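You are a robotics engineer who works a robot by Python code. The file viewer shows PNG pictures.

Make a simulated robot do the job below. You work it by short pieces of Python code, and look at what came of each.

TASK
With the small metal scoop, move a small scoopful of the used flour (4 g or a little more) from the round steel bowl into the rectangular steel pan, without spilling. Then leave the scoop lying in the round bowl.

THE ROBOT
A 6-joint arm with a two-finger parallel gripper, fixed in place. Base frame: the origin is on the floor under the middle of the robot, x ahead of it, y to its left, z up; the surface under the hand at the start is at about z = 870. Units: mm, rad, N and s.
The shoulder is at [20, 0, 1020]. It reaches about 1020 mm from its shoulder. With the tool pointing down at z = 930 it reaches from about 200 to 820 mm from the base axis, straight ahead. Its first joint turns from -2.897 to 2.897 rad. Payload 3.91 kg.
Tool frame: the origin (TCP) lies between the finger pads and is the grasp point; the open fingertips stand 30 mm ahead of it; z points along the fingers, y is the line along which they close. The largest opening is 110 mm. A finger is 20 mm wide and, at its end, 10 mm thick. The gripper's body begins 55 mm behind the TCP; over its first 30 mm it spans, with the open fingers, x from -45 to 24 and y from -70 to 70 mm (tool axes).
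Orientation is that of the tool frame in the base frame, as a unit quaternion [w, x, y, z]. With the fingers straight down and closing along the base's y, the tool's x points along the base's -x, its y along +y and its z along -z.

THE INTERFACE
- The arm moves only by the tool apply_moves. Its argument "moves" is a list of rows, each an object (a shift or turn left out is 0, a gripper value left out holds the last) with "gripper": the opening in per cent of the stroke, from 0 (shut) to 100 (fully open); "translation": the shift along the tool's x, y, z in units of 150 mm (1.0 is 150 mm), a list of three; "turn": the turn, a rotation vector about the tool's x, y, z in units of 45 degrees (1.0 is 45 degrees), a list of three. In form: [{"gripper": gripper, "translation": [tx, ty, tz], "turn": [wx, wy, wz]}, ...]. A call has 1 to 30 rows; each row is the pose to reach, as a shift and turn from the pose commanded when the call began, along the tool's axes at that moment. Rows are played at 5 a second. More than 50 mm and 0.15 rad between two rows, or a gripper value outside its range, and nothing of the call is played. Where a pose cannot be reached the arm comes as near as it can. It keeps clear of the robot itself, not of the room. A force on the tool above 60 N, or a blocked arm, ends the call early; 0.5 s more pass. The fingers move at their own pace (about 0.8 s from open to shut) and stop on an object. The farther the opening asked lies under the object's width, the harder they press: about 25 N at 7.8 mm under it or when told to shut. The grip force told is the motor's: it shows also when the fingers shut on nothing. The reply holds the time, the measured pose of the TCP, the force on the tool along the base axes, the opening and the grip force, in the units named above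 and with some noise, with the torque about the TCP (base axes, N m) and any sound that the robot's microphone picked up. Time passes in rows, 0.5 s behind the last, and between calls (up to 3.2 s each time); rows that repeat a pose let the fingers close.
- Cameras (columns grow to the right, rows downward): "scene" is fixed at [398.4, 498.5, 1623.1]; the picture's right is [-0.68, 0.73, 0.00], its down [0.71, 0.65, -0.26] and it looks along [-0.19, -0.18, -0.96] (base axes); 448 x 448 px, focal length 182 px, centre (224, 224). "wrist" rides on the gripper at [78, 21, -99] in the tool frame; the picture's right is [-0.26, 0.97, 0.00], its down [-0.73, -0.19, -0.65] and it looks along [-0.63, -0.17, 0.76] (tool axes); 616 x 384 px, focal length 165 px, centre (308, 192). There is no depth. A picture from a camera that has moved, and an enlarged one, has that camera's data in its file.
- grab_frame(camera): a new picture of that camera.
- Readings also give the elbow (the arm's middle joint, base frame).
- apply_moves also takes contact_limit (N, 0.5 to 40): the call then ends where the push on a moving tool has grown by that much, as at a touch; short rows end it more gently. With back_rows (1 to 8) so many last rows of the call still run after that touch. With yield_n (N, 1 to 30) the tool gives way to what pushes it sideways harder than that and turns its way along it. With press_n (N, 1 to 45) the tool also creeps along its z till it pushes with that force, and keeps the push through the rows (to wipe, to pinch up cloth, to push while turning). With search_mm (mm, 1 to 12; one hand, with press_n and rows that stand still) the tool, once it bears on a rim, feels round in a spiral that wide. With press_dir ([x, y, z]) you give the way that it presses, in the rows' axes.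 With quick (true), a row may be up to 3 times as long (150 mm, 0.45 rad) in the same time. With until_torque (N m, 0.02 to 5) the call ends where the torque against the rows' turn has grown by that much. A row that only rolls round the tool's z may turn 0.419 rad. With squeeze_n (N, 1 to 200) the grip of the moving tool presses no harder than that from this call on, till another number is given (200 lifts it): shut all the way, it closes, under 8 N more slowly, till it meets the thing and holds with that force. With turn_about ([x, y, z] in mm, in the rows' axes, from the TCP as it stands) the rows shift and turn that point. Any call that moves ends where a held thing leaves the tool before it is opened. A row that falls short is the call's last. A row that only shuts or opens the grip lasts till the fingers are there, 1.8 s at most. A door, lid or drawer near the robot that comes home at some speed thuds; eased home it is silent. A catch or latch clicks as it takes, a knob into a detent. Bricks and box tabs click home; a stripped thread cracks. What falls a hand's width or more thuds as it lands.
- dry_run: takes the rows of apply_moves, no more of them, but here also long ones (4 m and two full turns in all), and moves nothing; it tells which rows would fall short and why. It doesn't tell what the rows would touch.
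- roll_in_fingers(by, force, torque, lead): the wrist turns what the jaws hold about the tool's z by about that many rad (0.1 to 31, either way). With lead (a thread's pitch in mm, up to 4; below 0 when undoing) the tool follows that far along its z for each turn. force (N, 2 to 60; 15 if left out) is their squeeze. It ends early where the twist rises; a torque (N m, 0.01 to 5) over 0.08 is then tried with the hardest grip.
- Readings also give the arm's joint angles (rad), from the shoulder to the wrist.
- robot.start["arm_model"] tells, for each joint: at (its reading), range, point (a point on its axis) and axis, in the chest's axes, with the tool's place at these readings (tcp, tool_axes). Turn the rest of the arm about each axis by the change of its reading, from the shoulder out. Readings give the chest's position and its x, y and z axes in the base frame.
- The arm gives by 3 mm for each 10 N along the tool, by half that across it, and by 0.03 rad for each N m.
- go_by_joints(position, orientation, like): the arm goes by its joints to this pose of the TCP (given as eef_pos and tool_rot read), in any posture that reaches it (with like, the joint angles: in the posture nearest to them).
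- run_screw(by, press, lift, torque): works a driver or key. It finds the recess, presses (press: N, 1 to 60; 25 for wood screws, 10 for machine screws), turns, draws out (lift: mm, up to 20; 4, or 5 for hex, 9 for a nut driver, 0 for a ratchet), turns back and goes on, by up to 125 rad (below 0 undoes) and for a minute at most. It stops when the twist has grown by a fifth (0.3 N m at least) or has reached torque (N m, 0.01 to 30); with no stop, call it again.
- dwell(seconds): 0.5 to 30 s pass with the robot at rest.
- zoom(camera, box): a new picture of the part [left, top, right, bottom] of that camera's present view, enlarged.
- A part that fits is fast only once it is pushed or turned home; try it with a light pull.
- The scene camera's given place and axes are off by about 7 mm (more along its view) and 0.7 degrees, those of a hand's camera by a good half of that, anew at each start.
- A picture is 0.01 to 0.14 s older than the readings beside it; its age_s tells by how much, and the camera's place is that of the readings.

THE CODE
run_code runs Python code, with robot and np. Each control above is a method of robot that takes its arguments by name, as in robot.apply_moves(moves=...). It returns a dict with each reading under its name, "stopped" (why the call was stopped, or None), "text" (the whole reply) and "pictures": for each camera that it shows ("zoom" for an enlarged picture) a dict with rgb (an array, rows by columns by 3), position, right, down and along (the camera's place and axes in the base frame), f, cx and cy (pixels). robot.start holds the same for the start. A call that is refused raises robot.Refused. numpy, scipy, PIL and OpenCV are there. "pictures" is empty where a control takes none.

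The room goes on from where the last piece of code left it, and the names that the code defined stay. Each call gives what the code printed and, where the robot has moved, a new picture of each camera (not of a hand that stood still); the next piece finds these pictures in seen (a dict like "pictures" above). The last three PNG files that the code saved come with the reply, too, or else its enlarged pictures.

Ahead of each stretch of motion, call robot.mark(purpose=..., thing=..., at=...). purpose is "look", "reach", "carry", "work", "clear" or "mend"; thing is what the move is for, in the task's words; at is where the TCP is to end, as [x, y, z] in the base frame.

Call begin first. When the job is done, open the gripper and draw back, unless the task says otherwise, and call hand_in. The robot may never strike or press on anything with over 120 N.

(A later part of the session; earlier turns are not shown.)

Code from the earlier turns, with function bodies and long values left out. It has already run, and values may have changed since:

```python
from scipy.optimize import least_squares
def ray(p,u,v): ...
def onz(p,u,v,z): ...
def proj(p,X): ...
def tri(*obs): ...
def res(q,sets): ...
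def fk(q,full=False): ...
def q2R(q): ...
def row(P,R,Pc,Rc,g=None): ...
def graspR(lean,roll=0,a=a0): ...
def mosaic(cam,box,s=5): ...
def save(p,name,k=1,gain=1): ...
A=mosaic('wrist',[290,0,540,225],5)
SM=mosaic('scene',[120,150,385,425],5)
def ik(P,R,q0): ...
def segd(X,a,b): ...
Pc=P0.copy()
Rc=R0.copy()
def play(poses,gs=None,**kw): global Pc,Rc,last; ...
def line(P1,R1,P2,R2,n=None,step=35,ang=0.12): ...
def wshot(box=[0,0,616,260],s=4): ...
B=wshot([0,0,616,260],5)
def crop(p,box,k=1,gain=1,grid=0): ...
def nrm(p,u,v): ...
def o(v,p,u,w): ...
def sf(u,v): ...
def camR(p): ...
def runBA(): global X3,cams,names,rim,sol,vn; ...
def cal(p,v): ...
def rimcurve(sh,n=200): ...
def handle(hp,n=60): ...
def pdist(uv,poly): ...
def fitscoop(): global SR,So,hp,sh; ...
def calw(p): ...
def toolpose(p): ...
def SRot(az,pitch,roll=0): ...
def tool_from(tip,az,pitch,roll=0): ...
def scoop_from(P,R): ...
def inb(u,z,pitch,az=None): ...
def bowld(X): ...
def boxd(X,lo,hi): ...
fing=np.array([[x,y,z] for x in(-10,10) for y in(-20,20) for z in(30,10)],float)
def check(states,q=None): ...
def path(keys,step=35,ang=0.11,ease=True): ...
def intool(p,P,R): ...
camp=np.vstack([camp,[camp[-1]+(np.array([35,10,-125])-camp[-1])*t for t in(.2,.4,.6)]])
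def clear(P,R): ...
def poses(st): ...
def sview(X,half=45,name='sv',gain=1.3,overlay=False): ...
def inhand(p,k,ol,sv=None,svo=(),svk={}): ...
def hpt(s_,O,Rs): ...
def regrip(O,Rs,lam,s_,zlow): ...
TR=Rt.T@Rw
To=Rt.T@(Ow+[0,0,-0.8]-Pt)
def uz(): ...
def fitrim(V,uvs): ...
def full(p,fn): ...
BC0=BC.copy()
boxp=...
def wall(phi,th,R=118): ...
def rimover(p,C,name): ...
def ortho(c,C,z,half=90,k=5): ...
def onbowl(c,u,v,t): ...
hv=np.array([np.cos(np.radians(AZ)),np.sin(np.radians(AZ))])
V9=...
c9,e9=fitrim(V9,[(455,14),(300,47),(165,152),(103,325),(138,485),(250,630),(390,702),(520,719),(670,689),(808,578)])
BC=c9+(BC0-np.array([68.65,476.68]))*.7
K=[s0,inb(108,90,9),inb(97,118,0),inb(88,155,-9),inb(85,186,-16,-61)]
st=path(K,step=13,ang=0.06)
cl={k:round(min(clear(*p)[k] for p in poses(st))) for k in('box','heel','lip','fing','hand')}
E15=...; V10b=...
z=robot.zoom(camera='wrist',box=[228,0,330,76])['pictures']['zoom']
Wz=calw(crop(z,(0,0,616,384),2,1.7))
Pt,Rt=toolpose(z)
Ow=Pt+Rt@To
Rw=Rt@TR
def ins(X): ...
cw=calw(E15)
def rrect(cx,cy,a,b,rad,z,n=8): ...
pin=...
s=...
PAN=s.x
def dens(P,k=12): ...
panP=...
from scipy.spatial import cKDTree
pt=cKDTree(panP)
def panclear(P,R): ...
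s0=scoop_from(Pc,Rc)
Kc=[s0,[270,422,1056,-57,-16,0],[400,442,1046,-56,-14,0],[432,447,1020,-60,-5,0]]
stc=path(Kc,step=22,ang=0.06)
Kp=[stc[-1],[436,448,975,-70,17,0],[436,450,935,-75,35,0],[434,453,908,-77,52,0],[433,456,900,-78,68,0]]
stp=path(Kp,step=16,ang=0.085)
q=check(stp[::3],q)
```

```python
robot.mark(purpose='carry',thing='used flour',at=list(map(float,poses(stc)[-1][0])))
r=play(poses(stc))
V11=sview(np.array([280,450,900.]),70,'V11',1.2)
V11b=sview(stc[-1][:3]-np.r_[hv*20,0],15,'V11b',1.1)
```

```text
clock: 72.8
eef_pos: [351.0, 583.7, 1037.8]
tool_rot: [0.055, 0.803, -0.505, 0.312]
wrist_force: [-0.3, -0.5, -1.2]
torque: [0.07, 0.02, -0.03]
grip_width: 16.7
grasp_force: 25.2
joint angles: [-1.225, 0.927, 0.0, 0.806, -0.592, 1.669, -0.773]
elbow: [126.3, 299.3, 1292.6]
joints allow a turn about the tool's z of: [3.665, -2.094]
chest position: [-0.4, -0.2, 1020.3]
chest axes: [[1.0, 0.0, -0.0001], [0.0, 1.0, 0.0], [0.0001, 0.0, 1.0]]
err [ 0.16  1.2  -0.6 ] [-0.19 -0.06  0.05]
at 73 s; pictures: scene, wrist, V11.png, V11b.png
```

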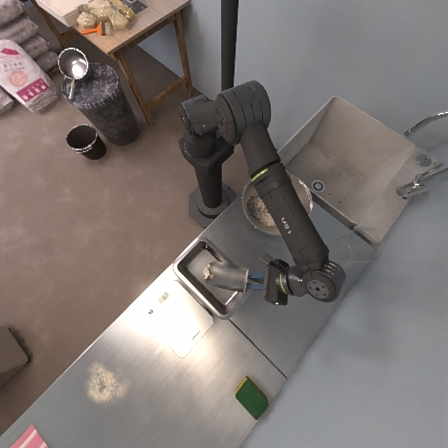

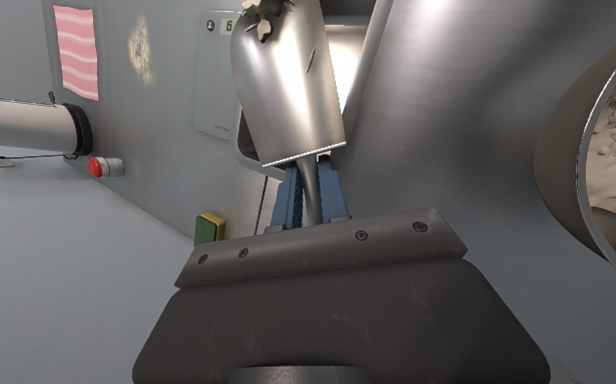

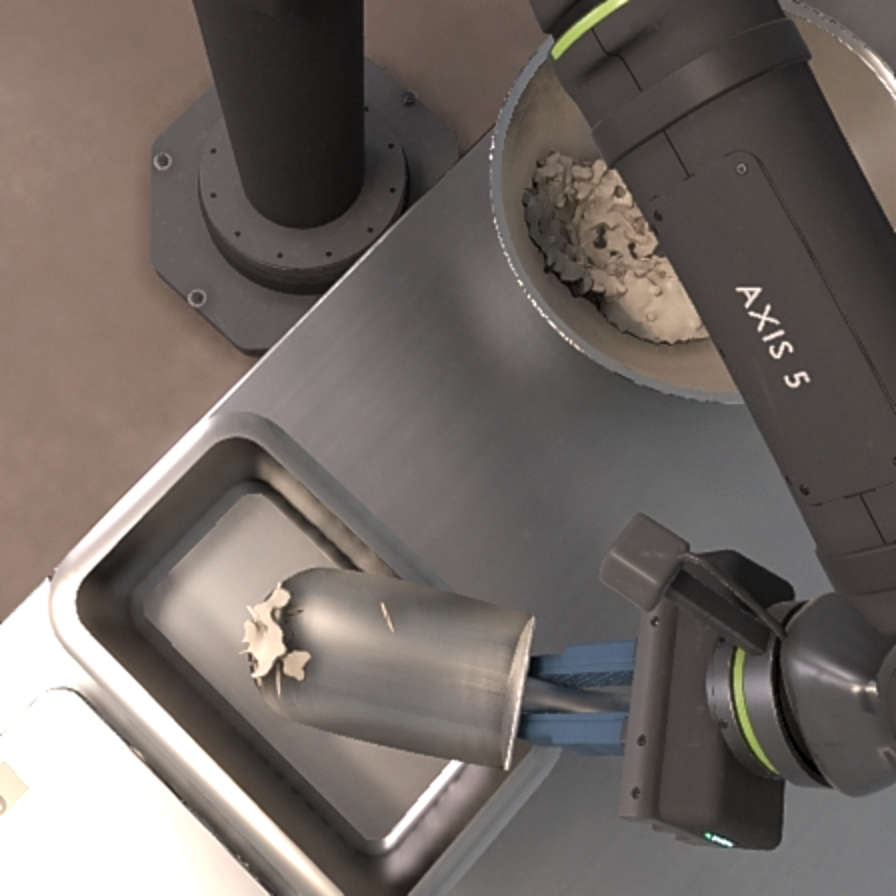

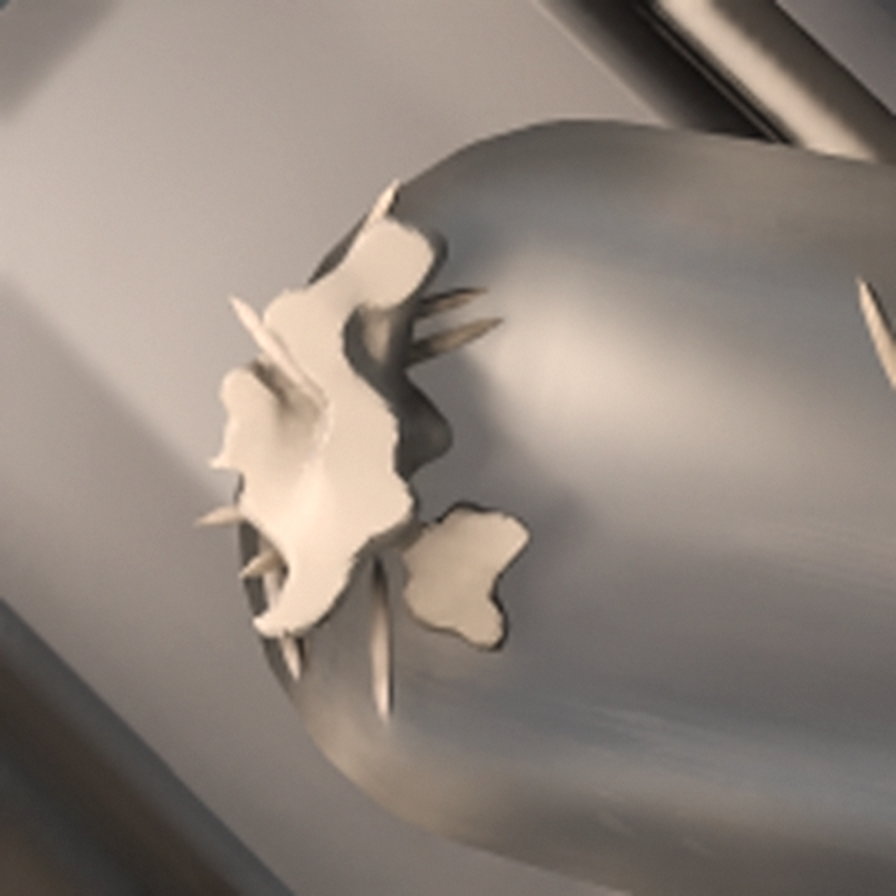

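```python
def inscoop(c,P,R): return intool(c,P+R@To,R@TR)
wnow=robot.grab_frame(camera='wrist')['pictures']['wrist'];c11=inscoop(V11b,*toolpose(wnow));c10=inscoop(V10b,*toolpose(E15))
for a_,b_ in [((503,322),(552,352)),((385,720),(500,628)),((231,297),(342,300)),((255,625),(393,547)),((240,372),(368,338)),((412,500),(540,425)),((385,222),(505,220)),((527,535),(605,497)),((490,645),(568,603)),((275,300),(412,280))]: print(tri((c11,*a_),(c10,*b_)))
Wb=wshot([500,20,616,290],5)
robot.mark(purpose='work',thing='used flour',at=list(map(float,poses(stp)[-1][0])))
r=play(poses(stp))
V12=sview(np.array([428,470,900.]),42,'V12',1.1)
V12b=sview(np.array([433,452,880.]),15,'V12b',1.1)
E16=wshot([180,0,400,180],5);save(E16,'E16',0.8,1.3)
```

```text
(array([106.67, -14.54, -26.42]), [0.4, 0.4])
(array([109.17,  26.72, -18.68]), [0.2, 0.2])
(array([134.94, -10.35, -25.1 ]), [0.6, 0.6])
(array([124.15,  20.89, -19.77]), [0.6, 0.6])
(array([132.35,  -3.42, -19.75]), [0.2, 0.2])
(array([112.28,   4.65, -10.98]), [0.2, 0.2])
(array([121.19, -21.28, -13.95]), [0.5, 0.5])
(array([ 99.4 ,   5.72, -18.85]), [0.2, 0.2])
(array([ 99.84,  17.68, -23.45]), [0.8, 0.8])
(array([130.18, -10.99, -16.44]), [0.7, 0.7])
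clock: 77.0
eef_pos: [425.0, 484.2, 1057.2]
tool_rot: [-0.255, 0.671, -0.662, -0.215]
wrist_force: [-0.5, 0.4, -2.4]
torque: [0.02, 0.02, 0.0]
grip_width: 16.7
grasp_force: 25.0
joint angles: [-0.735, 0.503, 0.0, 1.475, 0.677, 0.756, -1.257]
elbow: [151.7, 118.3, 1402.3]
joints allow a turn about the tool's z of: [4.189, -1.745]
chest position: [-0.5, -0.2, 1020.3]
chest axes: [[1.0, 0.0, 0.0], [0.0, 1.0, 0.0], [0.0, 0.0, 1.0]]
err [0.42 0.77 0.8 ] [0.14 0.23 0.29]
at 77 s; pictures: scene, wrist, V12.png, V12b.png, E16.png
```

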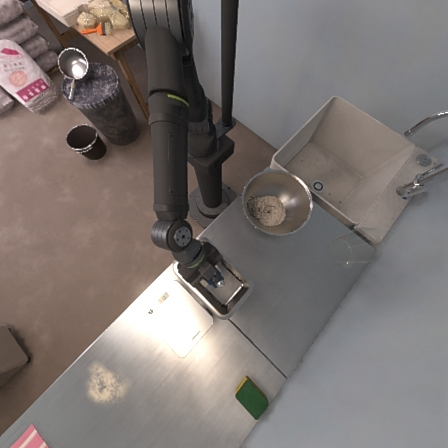

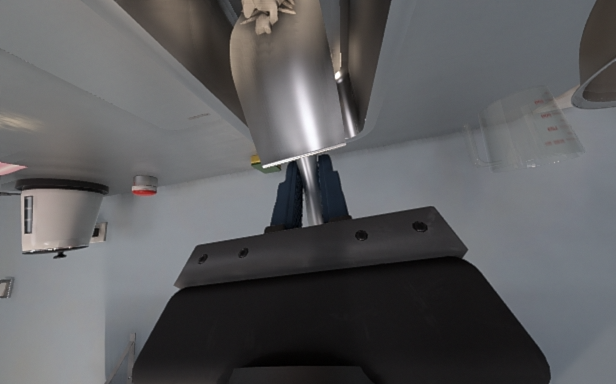

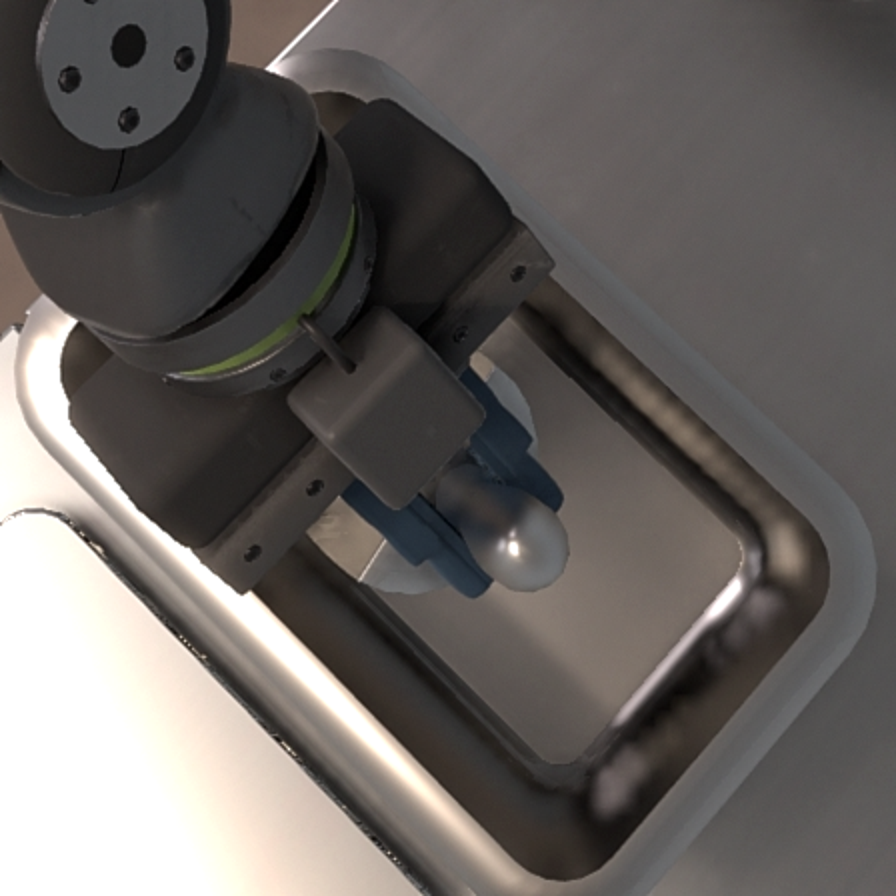

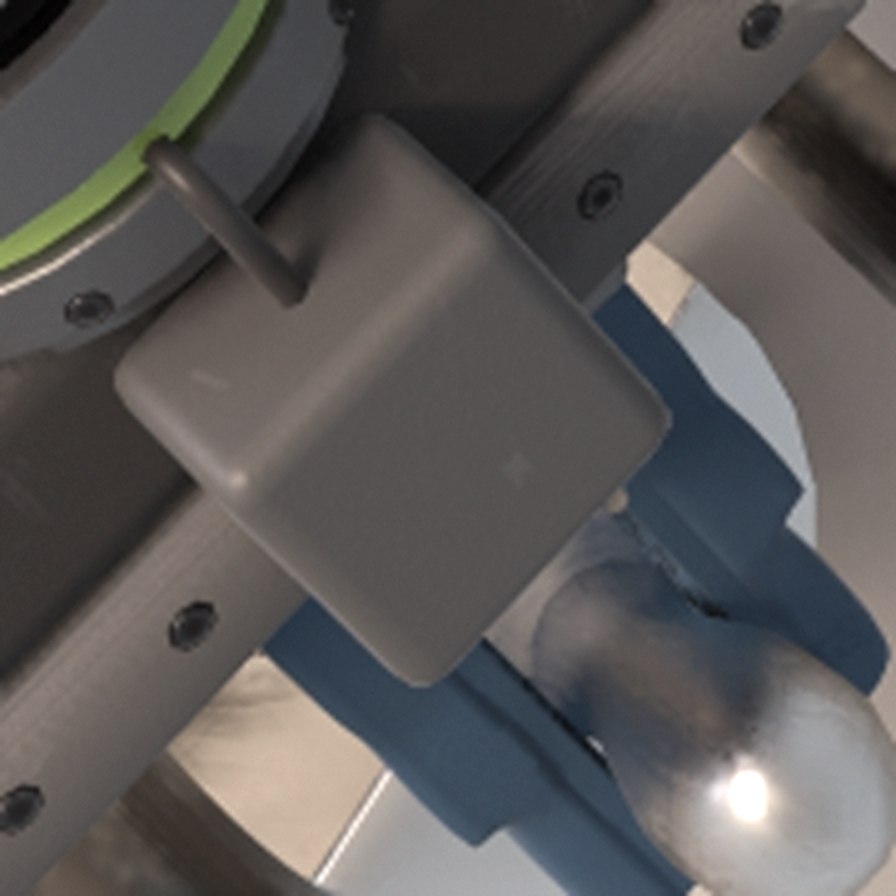

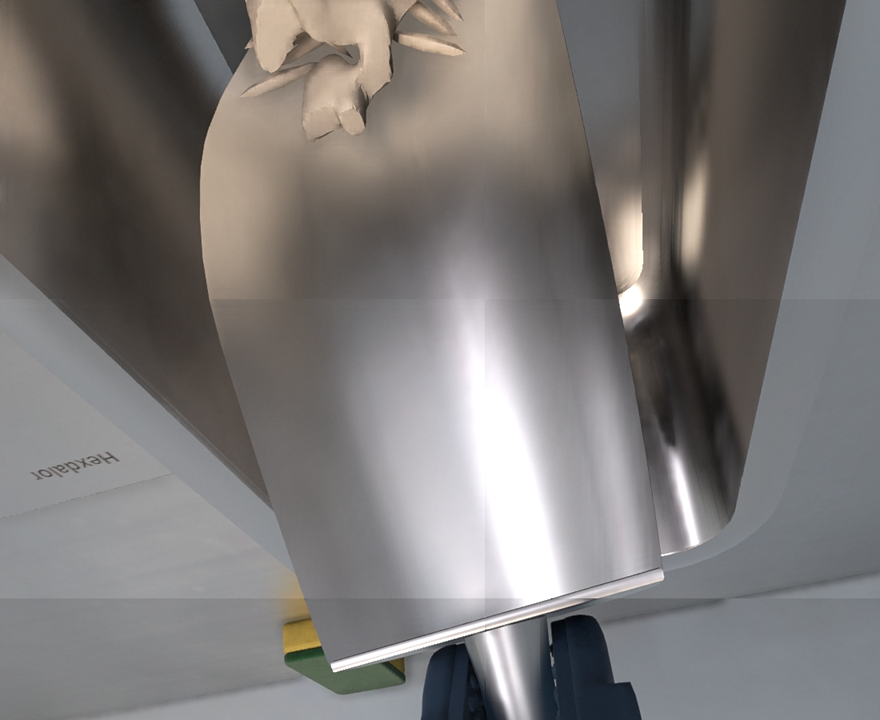

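```python
z=robot.zoom(camera='wrist',box=[222,0,324,64])['pictures']['zoom'];save(z,'wz',2,1.2)
s0=stp[-1]
stq=path([s0,[431,464,902,-79,84,0],[429,474,906,-80,102,0]],step=26,ang=0.11);q=check(stq)
pcl=[round(panclear(*p)) for p in poses(stq)];print(pcl)
dr=robot.dry_run(moves=[row(P,R,Pc,Rc) for P,R in poses(stq)])['text'];print(dr)
if min(pcl)>=15 and dr.startswith('every'):
    robot.mark(purpose='work',thing='used flour',at=list(map(float,poses(stq)[-1][0])))
    r=play(poses(stq))
    E17=wshot([180,0,400,180],5);save(E17,'E17',0.8,1.3)
```

```text
[433 457 900 -78  70   0] q [-0.72  0.49  1.5   0.74  0.74 -1.31] d 4 0.03 box 178 wrist 257 cam 214 fing 207 hand 217 heel 192 lip 192 pan 0
[432 459 901 -78  74   0] q [-0.69  0.48  1.54  0.86  0.74 -1.42] d 9 0.07 box 180 wrist 259 cam 216 fing 208 hand 218 heel 193 lip 193 pan 0
[432 462 901 -79  79   0] q [-0.64  0.47  1.59  1.05  0.75 -1.59] d 13 0.10 box 183 wrist 261 cam 219 fing 210 hand 220 heel 195 lip 195 pan 0
[431 465 902 -79  85   0] q [-0.6   0.47  1.64  1.22  0.78 -1.75] d 13 0.10 box 186 wrist 264 cam 222 fing 212 hand 222 heel 197 lip 197 pan 0
[430 468 903 -79  91   0] q [-0.56  0.48  1.68  1.39  0.83 -1.9 ] d 12 0.10 box 189 wrist 266 cam 224 fing 214 hand 224 heel 198 lip 198 pan 0
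[430 471 905 -80  96   0] q [-0.52  0.5   1.73  1.53  0.91 -2.04] d 12 0.10 box 191 wrist 268 cam 227 fing 216 hand 226 heel 200 lip 199 pan 0
[429 473 905 -80 100   0] q [-0.49  0.51  1.75  1.61  0.96 -2.11] d 8 0.07 box 193 wrist 269 cam 228 fing 218 hand 227 heel 201 lip 200 pan 0
[429 474 906 -80 102   0] q [-0.48  0.52  1.76  1.65  0.99 -2.15] d 4 0.03 box 193 wrist 269 cam 229 fing 218 hand 228 heel 201 lip 200 pan 0
[22, 22, 22, 21, 20, 20, 20, 20]
every row is in reach
clock: 79.2
eef_pos: [439.0, 411.7, 1052.1]
tool_rot: [0.404, -0.545, 0.599, 0.426]
wrist_force: [-0.1, -1.1, -1.9]
torque: [-0.02, 0.0, 0.0]
grip_width: 16.7
grasp_force: 25.2
joint angles: [-0.48, 0.524, 0.0, 1.758, 1.642, 0.991, -2.147]
elbow: [184.3, 87.3, 1397.1]
joints allow a turn about the tool's z of: [5.061, -0.873]
chest position: [-0.4, -0.2, 1020.3]
chest axes: [[1.0, 0.0, -0.0001], [0.0, 1.0, 0.0], [0.0001, 0.0, 1.0]]
err [1.42 0.94 0.45] [-0.04 -0.08  0.01]
at 80 s; pictures: scene, wrist, wz.png, E17.png
```

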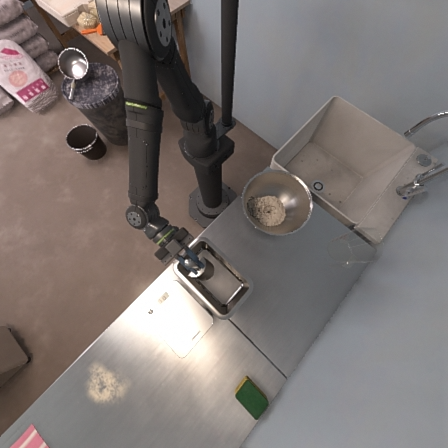

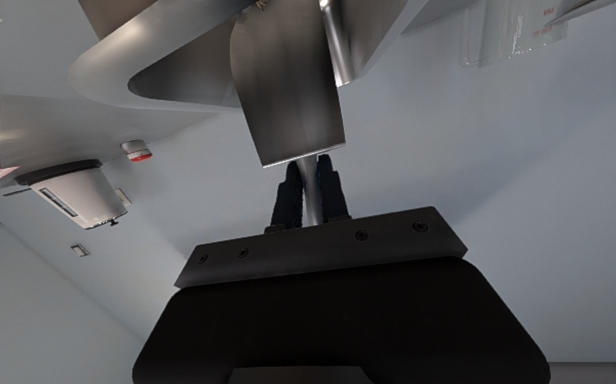

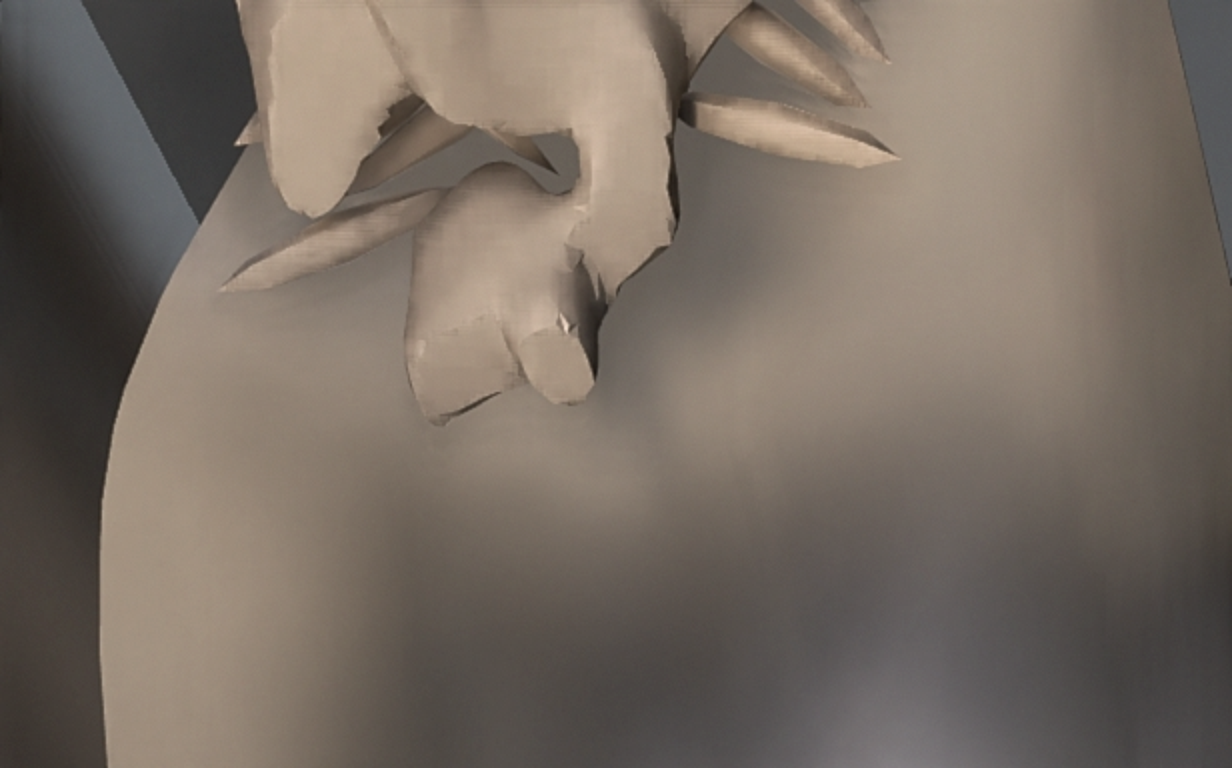

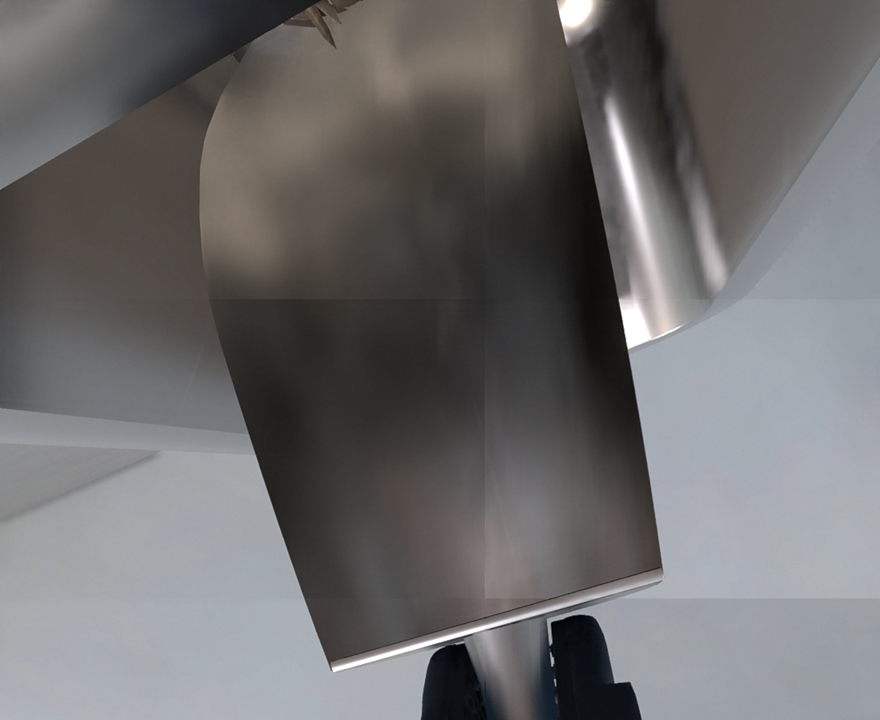

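```python
z=robot.zoom(camera='wrist',box=[222,0,324,64])['pictures']['zoom'];save(z,'wz',2,1.5)
V13=sview(np.array([428,470,900.]),30,'V13',1.5)
V13b=sview(np.r_[BC+hv*15,885],24,'V13b',1.4)
```

```text
at 80 s; pictures: wz.png, V13.png, V13b.png
```

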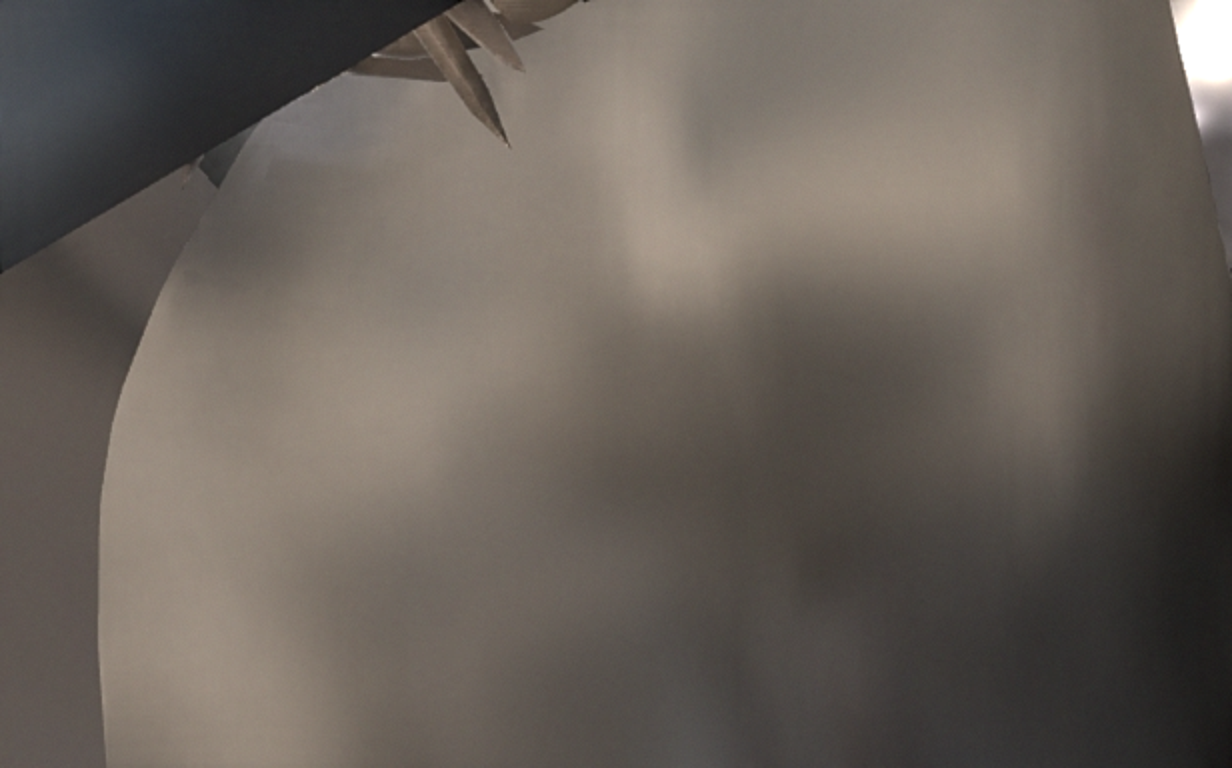

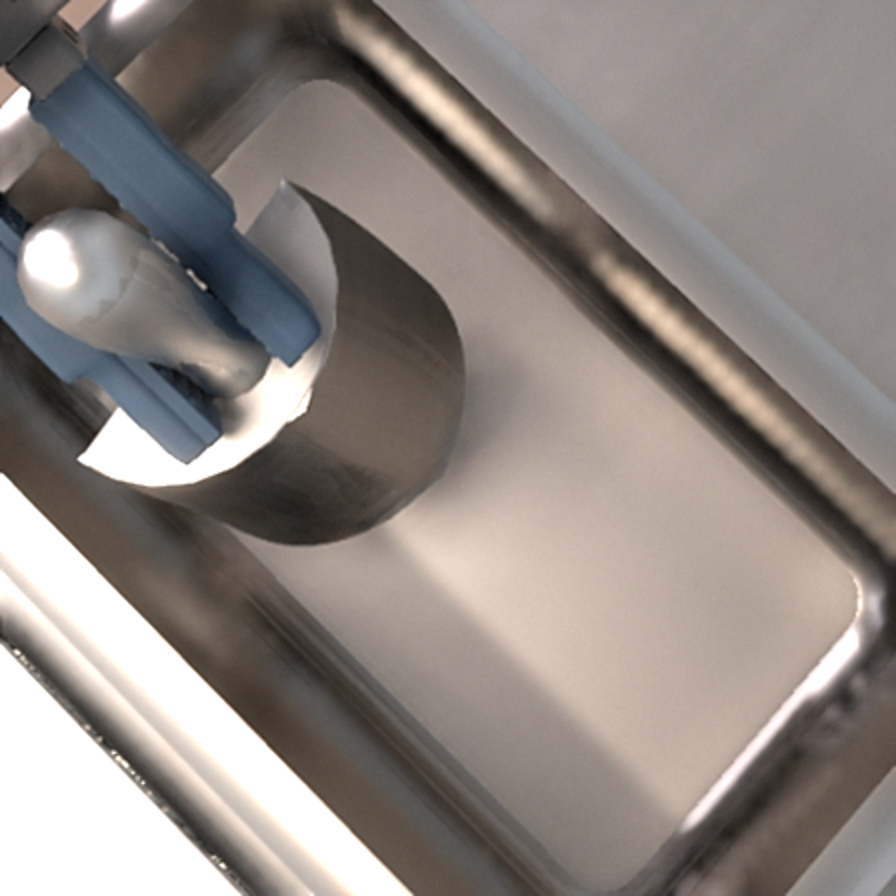

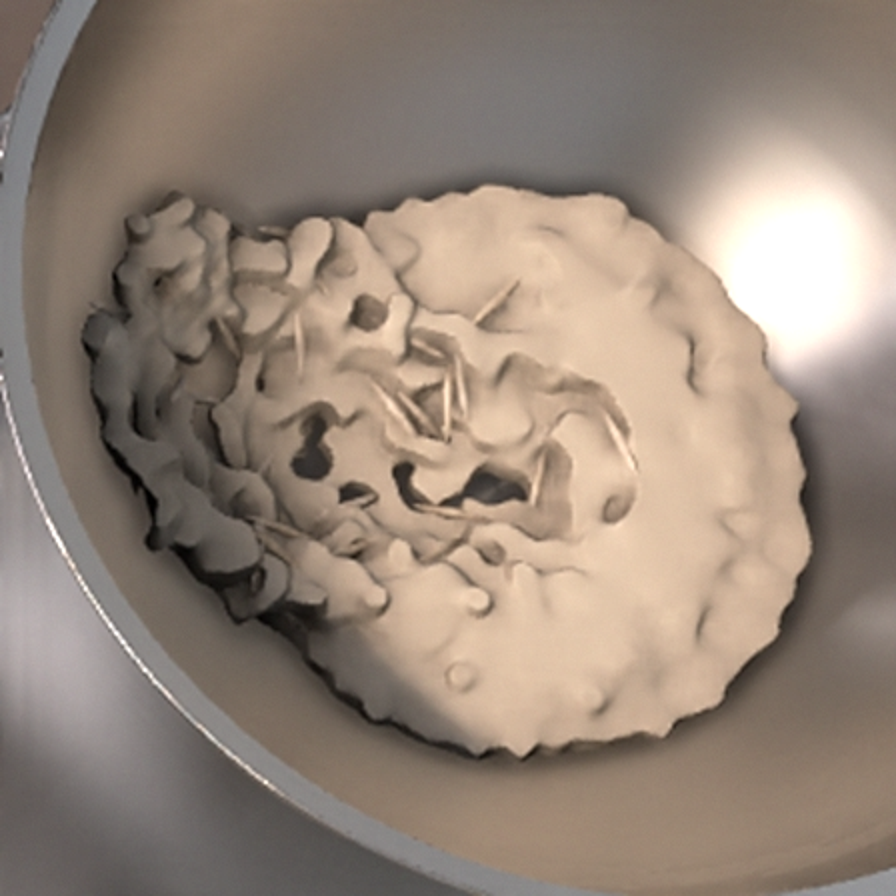

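```python
s0=stq[-1]
st=path([s0,[431,465,925,-78,76,0],[425,460,975,-72,52,0],[385,460,1015,-63,38,0],[300,465,1030,-55,34,0]],step=36,ang=0.125)
pcl=[round(panclear(*p)) for p in poses(st)];print(pcl,{k:round(min(clear(*p)[k] for p in poses(st))) for k in('box','heel','lip','fing','hand')})
dr=robot.dry_run(moves=[row(P,R,Pc,Rc) for P,R in poses(st)])['text'];print(dr)
if min(pcl)>=15 and dr.startswith('every'):
    robot.mark(purpose='carry',thing='small metal scoop',at=list(map(float,poses(st)[-1][0])))
    r=play(poses(st))
    V14=sview(np.array([380,470,900.]),55,'V14',1.1)
    V14b=sview(np.array([432,455,875.]),15,'V14b',1.0)
    V14c=sview(st[-1][:3]-np.r_[hv*15,-8],15,'V14c',1.1)
```

```text
[20, 20, 22, 23, 24, 27, 34, 44, 50, 52, 53, 56, 64, 72, 77] {'box': 189, 'heel': 93, 'lip': 90, 'fing': 122, 'hand': 126}
every row is in reach
clock: 83.1
eef_pos: [231.5, 554.8, 1142.6]
tool_rot: [-0.095, 0.848, -0.521, 0.006]
wrist_force: [-1.1, -0.2, -2.1]
torque: [0.05, 0.02, -0.01]
grip_width: 16.7
grasp_force: 25.5
joint angles: [-1.222, 0.464, 0.0, 1.194, -0.052, 1.297, -0.808]
elbow: [74.0, 152.6, 1409.0]
joints allow a turn about the tool's z of: [3.665, -2.094]
chest position: [-0.5, -0.2, 1020.3]
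chest axes: [[1.0, 0.0, 0.0], [0.0, 1.0, 0.0], [0.0, 0.0, 1.0]]
err [-2.67  0.2  -1.08] [-0.07  0.36  0.04]
at 83 s; pictures: scene, wrist, V14.png, V14b.png, V14c.png
```

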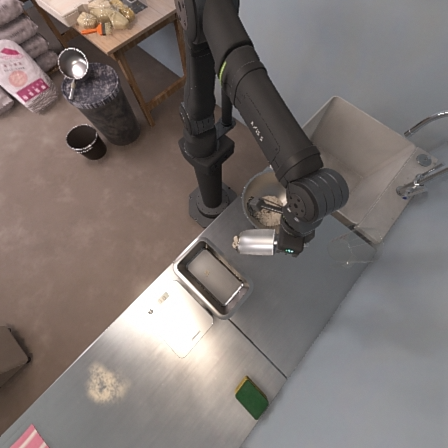

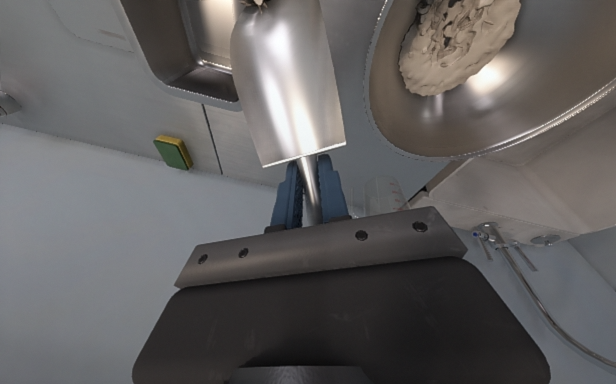

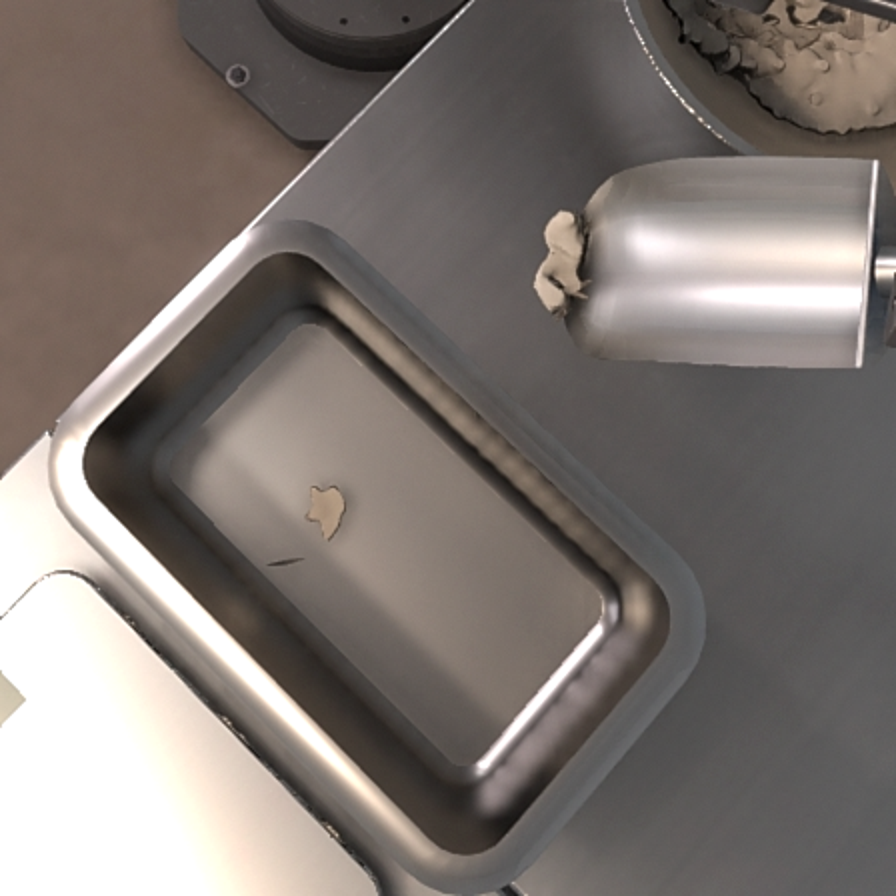

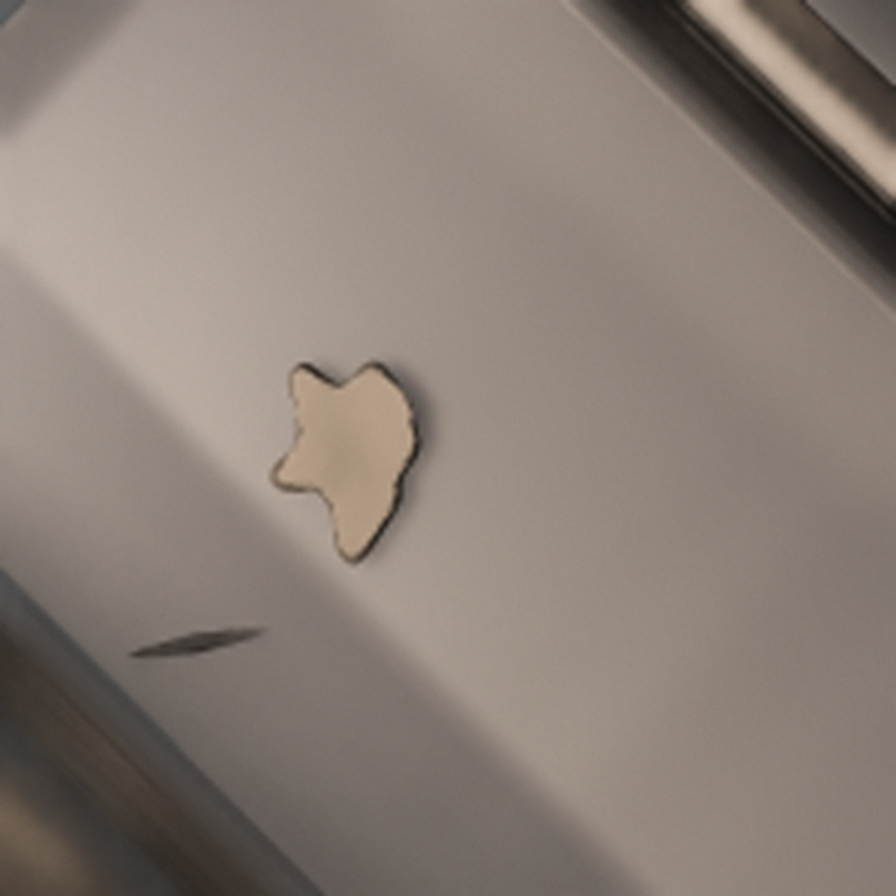

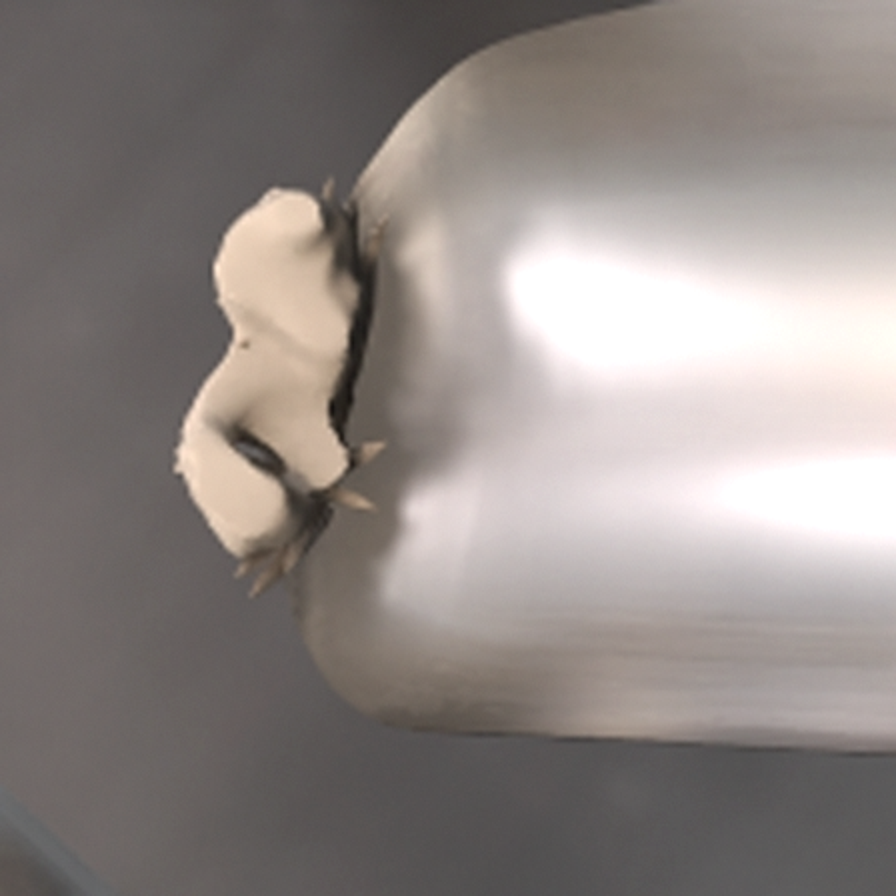

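```python
z=robot.zoom(camera='wrist',box=[222,0,324,64])['pictures']['zoom'];Wz=calw(crop(z,(0,0,616,384),2,1.4));save(Wz,'wz')
tp=toolpose(z);cws=inscoop(Wz,*tp);c14=inscoop(V14c,*tp)
for zz in(-30,-20,-10): print(zz,[onz(cws,u,0,zz).round(0) for u in(300,500,700,900)])
print(cws['position'],c14['position'])
for uv in[(180,465),(215,275),(280,188),(245,558),(345,470),(365,290),(240,335)]: print(uv,[onz(c14,*uv,zz).round(0) for zz in(-28,-20,-10,0)])
E18=wshot([350,0,560,130],5);save(E18,'E18',1,1.3)
V14d=sview(st[-1][:3]-np.r_[hv*0,-8],9,'V14d',1.3)
```

```text
-30 [array([138.,  24., -30.]), array([130.,   9., -30.]), array([123.,  -5., -30.]), array([116., -18., -30.])]
-20 [array([128.,  19., -20.]), array([121.,   5., -20.]), array([114.,  -8., -20.]), array([107., -20., -20.])]
-10 [array([119.,  14., -10.]), array([112.,   1., -10.]), array([105., -11., -10.]), array([ 99., -22., -10.])]
[ -5.98 -50.87 119.41] [-174.92   96.71  470.86]
(180, 465) [array([145.,   6., -28.]), array([140.,   7., -20.]), array([134.,   9., -10.]), array([127.,  11.,   0.])]
(215, 275) [array([144., -15., -28.]), array([139., -14., -20.]), array([132., -11., -10.]), array([126.,  -9.,   0.])]
(280, 188) [array([137., -25., -28.]), array([132., -23., -20.]), array([126., -21., -10.]), array([119., -18.,   0.])]
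(245, 558) [array([135.,  16., -28.]), array([130.,  17., -20.]), array([124.,  19., -10.]), array([118.,  20.,   0.])]
(345, 470) [array([124.,   6., -28.]), array([119.,   7., -20.]), array([113.,   9., -10.]), array([107.,  11.,   0.])]
(365, 290) [array([124., -14., -28.]), array([120., -12., -20.]), array([114., -10., -10.]), array([108.,  -8.,   0.])]
(240, 335) [array([140.,  -9., -28.]), array([135.,  -7., -20.]), array([128.,  -5., -10.]), array([122.,  -3.,   0.])]
at 83 s; pictures: wz.png, E18.png, V14d.png
```

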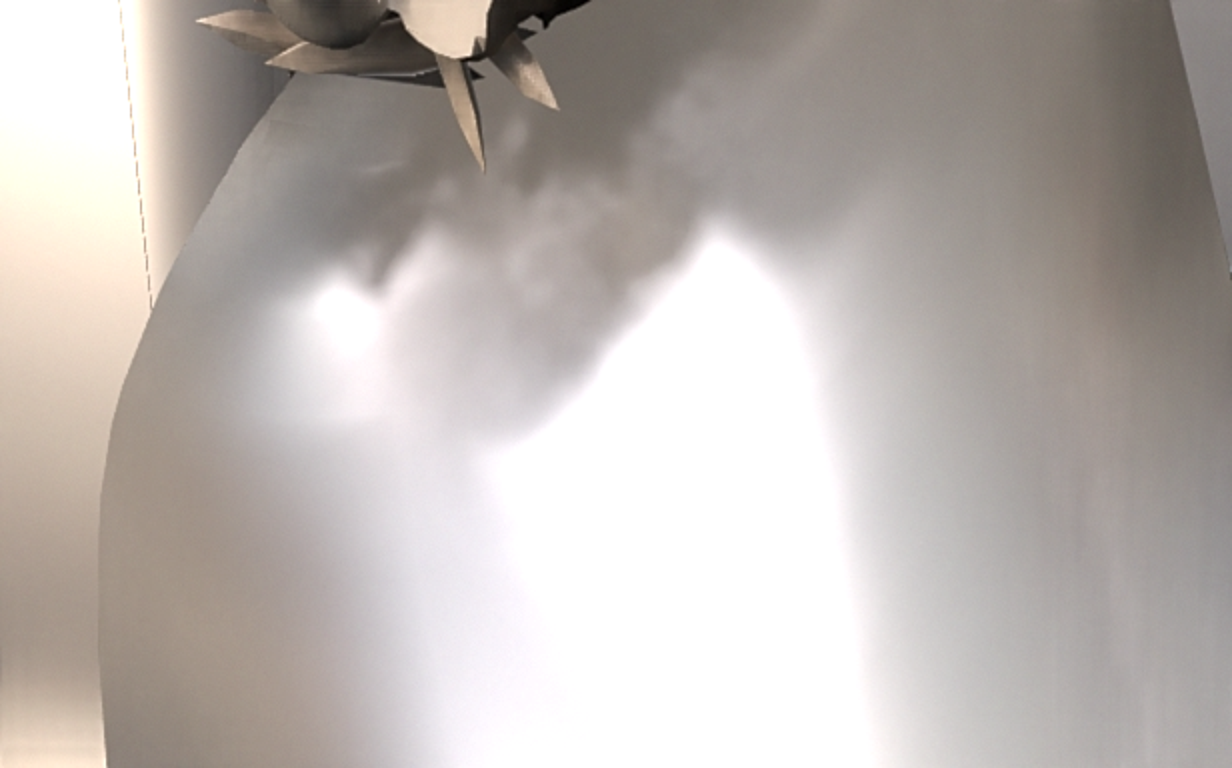

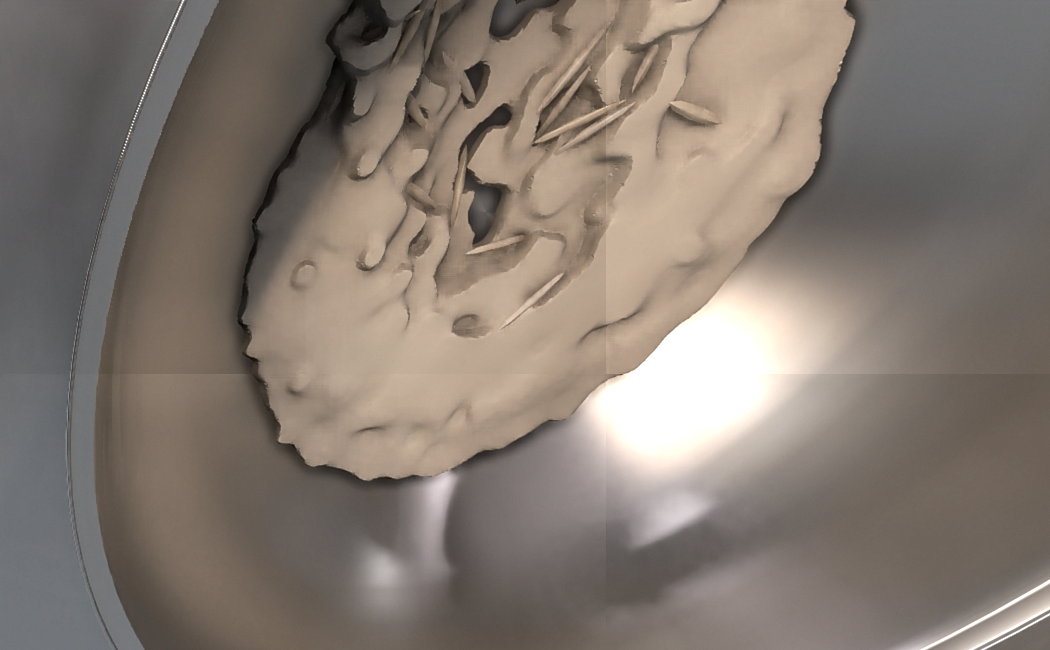

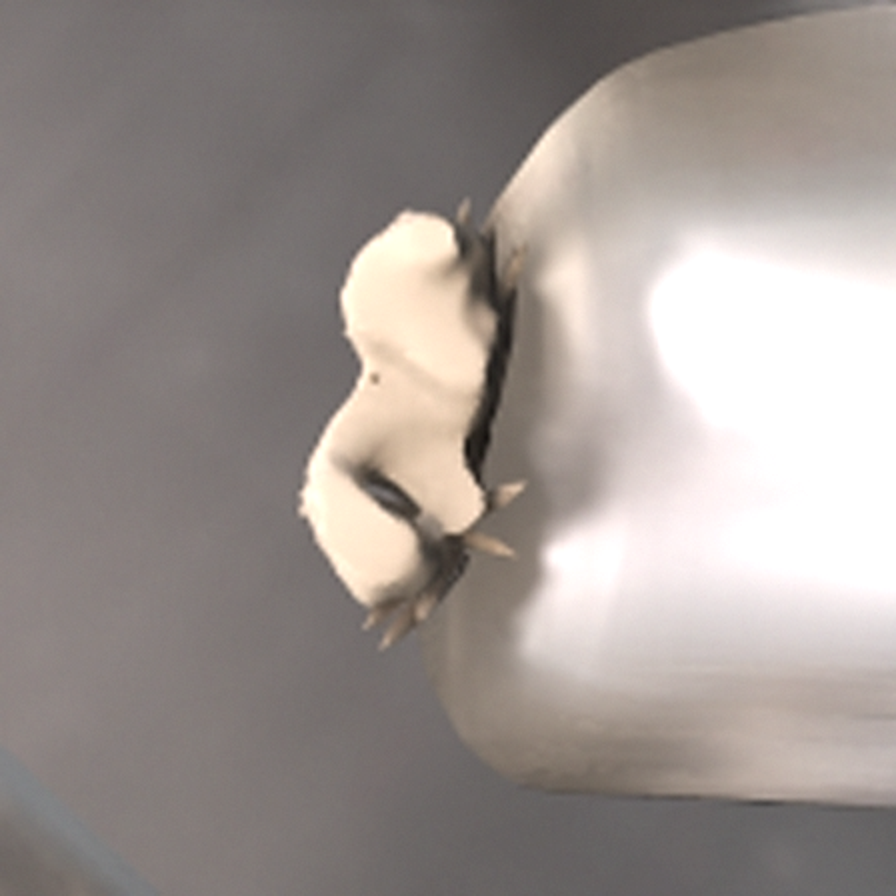

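```python
s0=st[-1]
def counterclear(P,R):
    X=np.vstack([boxp,camp])@R.T+P;lo=np.array([-90,295,0.]);hi=np.array([1500,900,870.])
    return round(min(boxd(X,lo,hi).min(),boxd(P-205*R[:,2],lo,hi)[0]-62))
Kd=[s0,[392,463,1018,-66,40,0],[427,470,980,-78,62,0],[428,480,940,-82,98,0],[428,485,938,-82,122,0],[428,478,948,-82,144,0]]
std=path(Kd,step=30,ang=0.11);q=check(std[::2]);print(len(std))
pcl=[round(panclear(*p)) for p in poses(std)];print(pcl,[counterclear(*p) for p in poses(std)])
print(robot.dry_run(moves=[row(P,R,Pc,Rc) for P,R in poses(std)])['text'])
q,e=ik(*poses(std)[-1],q);print(q,fk(q,True)[2])
```

```text
[ 308  465 1030  -56   34    0] q [-1.21  0.47  1.18 -0.06  1.3  -0.81] d 10 0.01 box 190 wrist 290 cam 228 fing 125 hand 130 heel 98 lip 96 pan 67
[ 350  463 1026  -60   36    0] q [-1.12  0.51  1.12 -0.03  1.3  -0.82] d 50 0.08 box 192 wrist 296 cam 235 fing 148 hand 156 heel 128 lip 128 pan 54
[ 395  463 1017  -67   41    0] q [-1.01  0.55  1.07  0.04  1.26 -0.82] d 60 0.14 box 207 wrist 309 cam 249 fing 186 hand 196 heel 166 lip 165 pan 45
[418 466 998 -74  51   0] q [-0.91  0.53  1.14  0.19  1.12 -0.83] d 45 0.22 box 218 wrist 315 cam 252 fing 214 hand 223 heel 188 lip 184 pan 26
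[427 470 979 -78  63   0] q [-0.81  0.47  1.29  0.42  0.93 -0.96] d 32 0.22 box 218 wrist 308 cam 244 fing 225 hand 234 heel 196 lip 190 pan 7
[428 474 961 -80  75   0] q [-0.71  0.42  1.46  0.77  0.79 -1.25] d 33 0.22 box 209 wrist 293 cam 232 fing 225 hand 233 heel 194 lip 190 pan 0
[428 477 946 -82  87   0] q [-0.61  0.41  1.62  1.22  0.77 -1.66] d 35 0.22 box 201 wrist 278 cam 223 fing 223 hand 231 heel 194 lip 191 pan 0
[428 480 940 -82 100   0] q [-0.52  0.44  1.74  1.59  0.91 -2.02] d 34 0.22 box 198 wrist 272 cam 222 fing 224 hand 232 heel 195 lip 193 pan 0
[428 484 938 -82 113   0] q [-0.44  0.53  1.82  1.83  1.13 -2.26] d 33 0.22 box 199 wrist 273 cam 226 fing 226 hand 234 heel 198 lip 196 pan 0
[428 485 938 -82 125   0] q [-0.38  0.66  1.85  1.97  1.39 -2.41] d 34 0.22 box 203 wrist 278 cam 234 fing 229 hand 237 heel 202 lip 198 pan 0
[428 481 944 -82 138   0] q [-0.35  0.8   1.86  2.06  1.66 -2.51] d 33 0.22 box 211 wrist 289 cam 244 fing 234 hand 242 heel 205 lip 200 pan 0
[428 478 948 -82 144   0] q [-0.34  0.88  1.85  2.09  1.79 -2.53] d 16 0.11 box 216 wrist 295 cam 248 fing 238 hand 245 heel 207 lip 200 pan 0
23
[73, 66, 60, 58, 59, 58, 57, 54, 49, 42, 37, 33, 29, 27, 26, 25, 24, 22, 21, 20, 19, 19, 18] [314, 313, 313, 312, 310, 307, 302, 296, 287, 268, 248, 226, 201, 178, 156, 134, 112, 90, 69, 50, 33, 24, 21]
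every row is in reach
[-0.34  0.88  0.    1.85  2.09  1.79 -2.53] [array([ 20.,   0., 850.]), array([  20.,    0., 1020.]), array([ 111.59,   32.32, 1100.34]), array([ 307.08,  101.3 , 1310.83]), array([ 330.07,  109.49, 1181.61]), array([433.85, 146.11, 932.93]), array([437.87, 210.36, 960.42])]
at 83 s; pictures: scene, wrist
```

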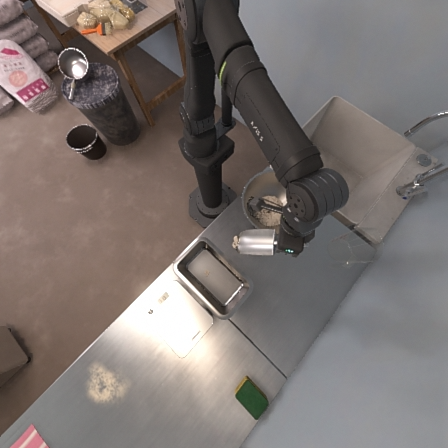

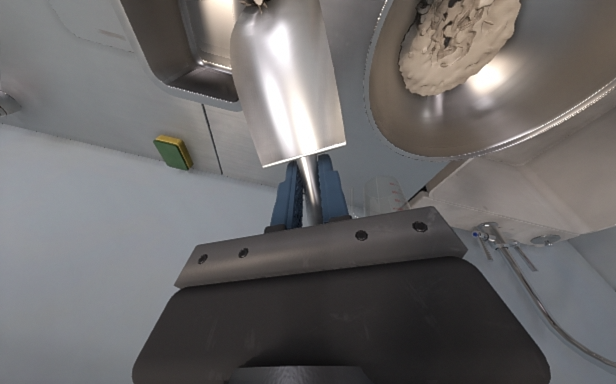

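```python
robot.mark(purpose='mend',thing='used flour',at=list(map(float,poses(std)[-1][0])))
r=play(poses(std))
V15=sview(np.array([428,450,920.]),42,'V15',1.2)
```

```text
clock: 88.4
eef_pos: [444.4, 331.7, 1017.1]
tool_rot: [0.543, -0.331, 0.44, 0.634]
wrist_force: [1.0, 1.0, -0.6]
torque: [-0.05, -0.02, -0.01]
grip_width: 16.7
grasp_force: 25.1
joint angles: [-0.337, 0.876, 0.0, 1.847, 2.094, 1.787, -2.531]
elbow: [301.4, 97.8, 1311.2]
joints allow a turn about the tool's z of: [5.411, -0.349]
chest position: [-0.5, -0.2, 1020.3]
chest axes: [[1.0, 0.0, 0.0], [0.0, 1.0, 0.0], [0.0, 0.0, 1.0]]
err [-1.25 -2.51  3.53] [ 0.02  0.05 -0.05]
at 89 s; pictures: scene, wrist, V15.png
```

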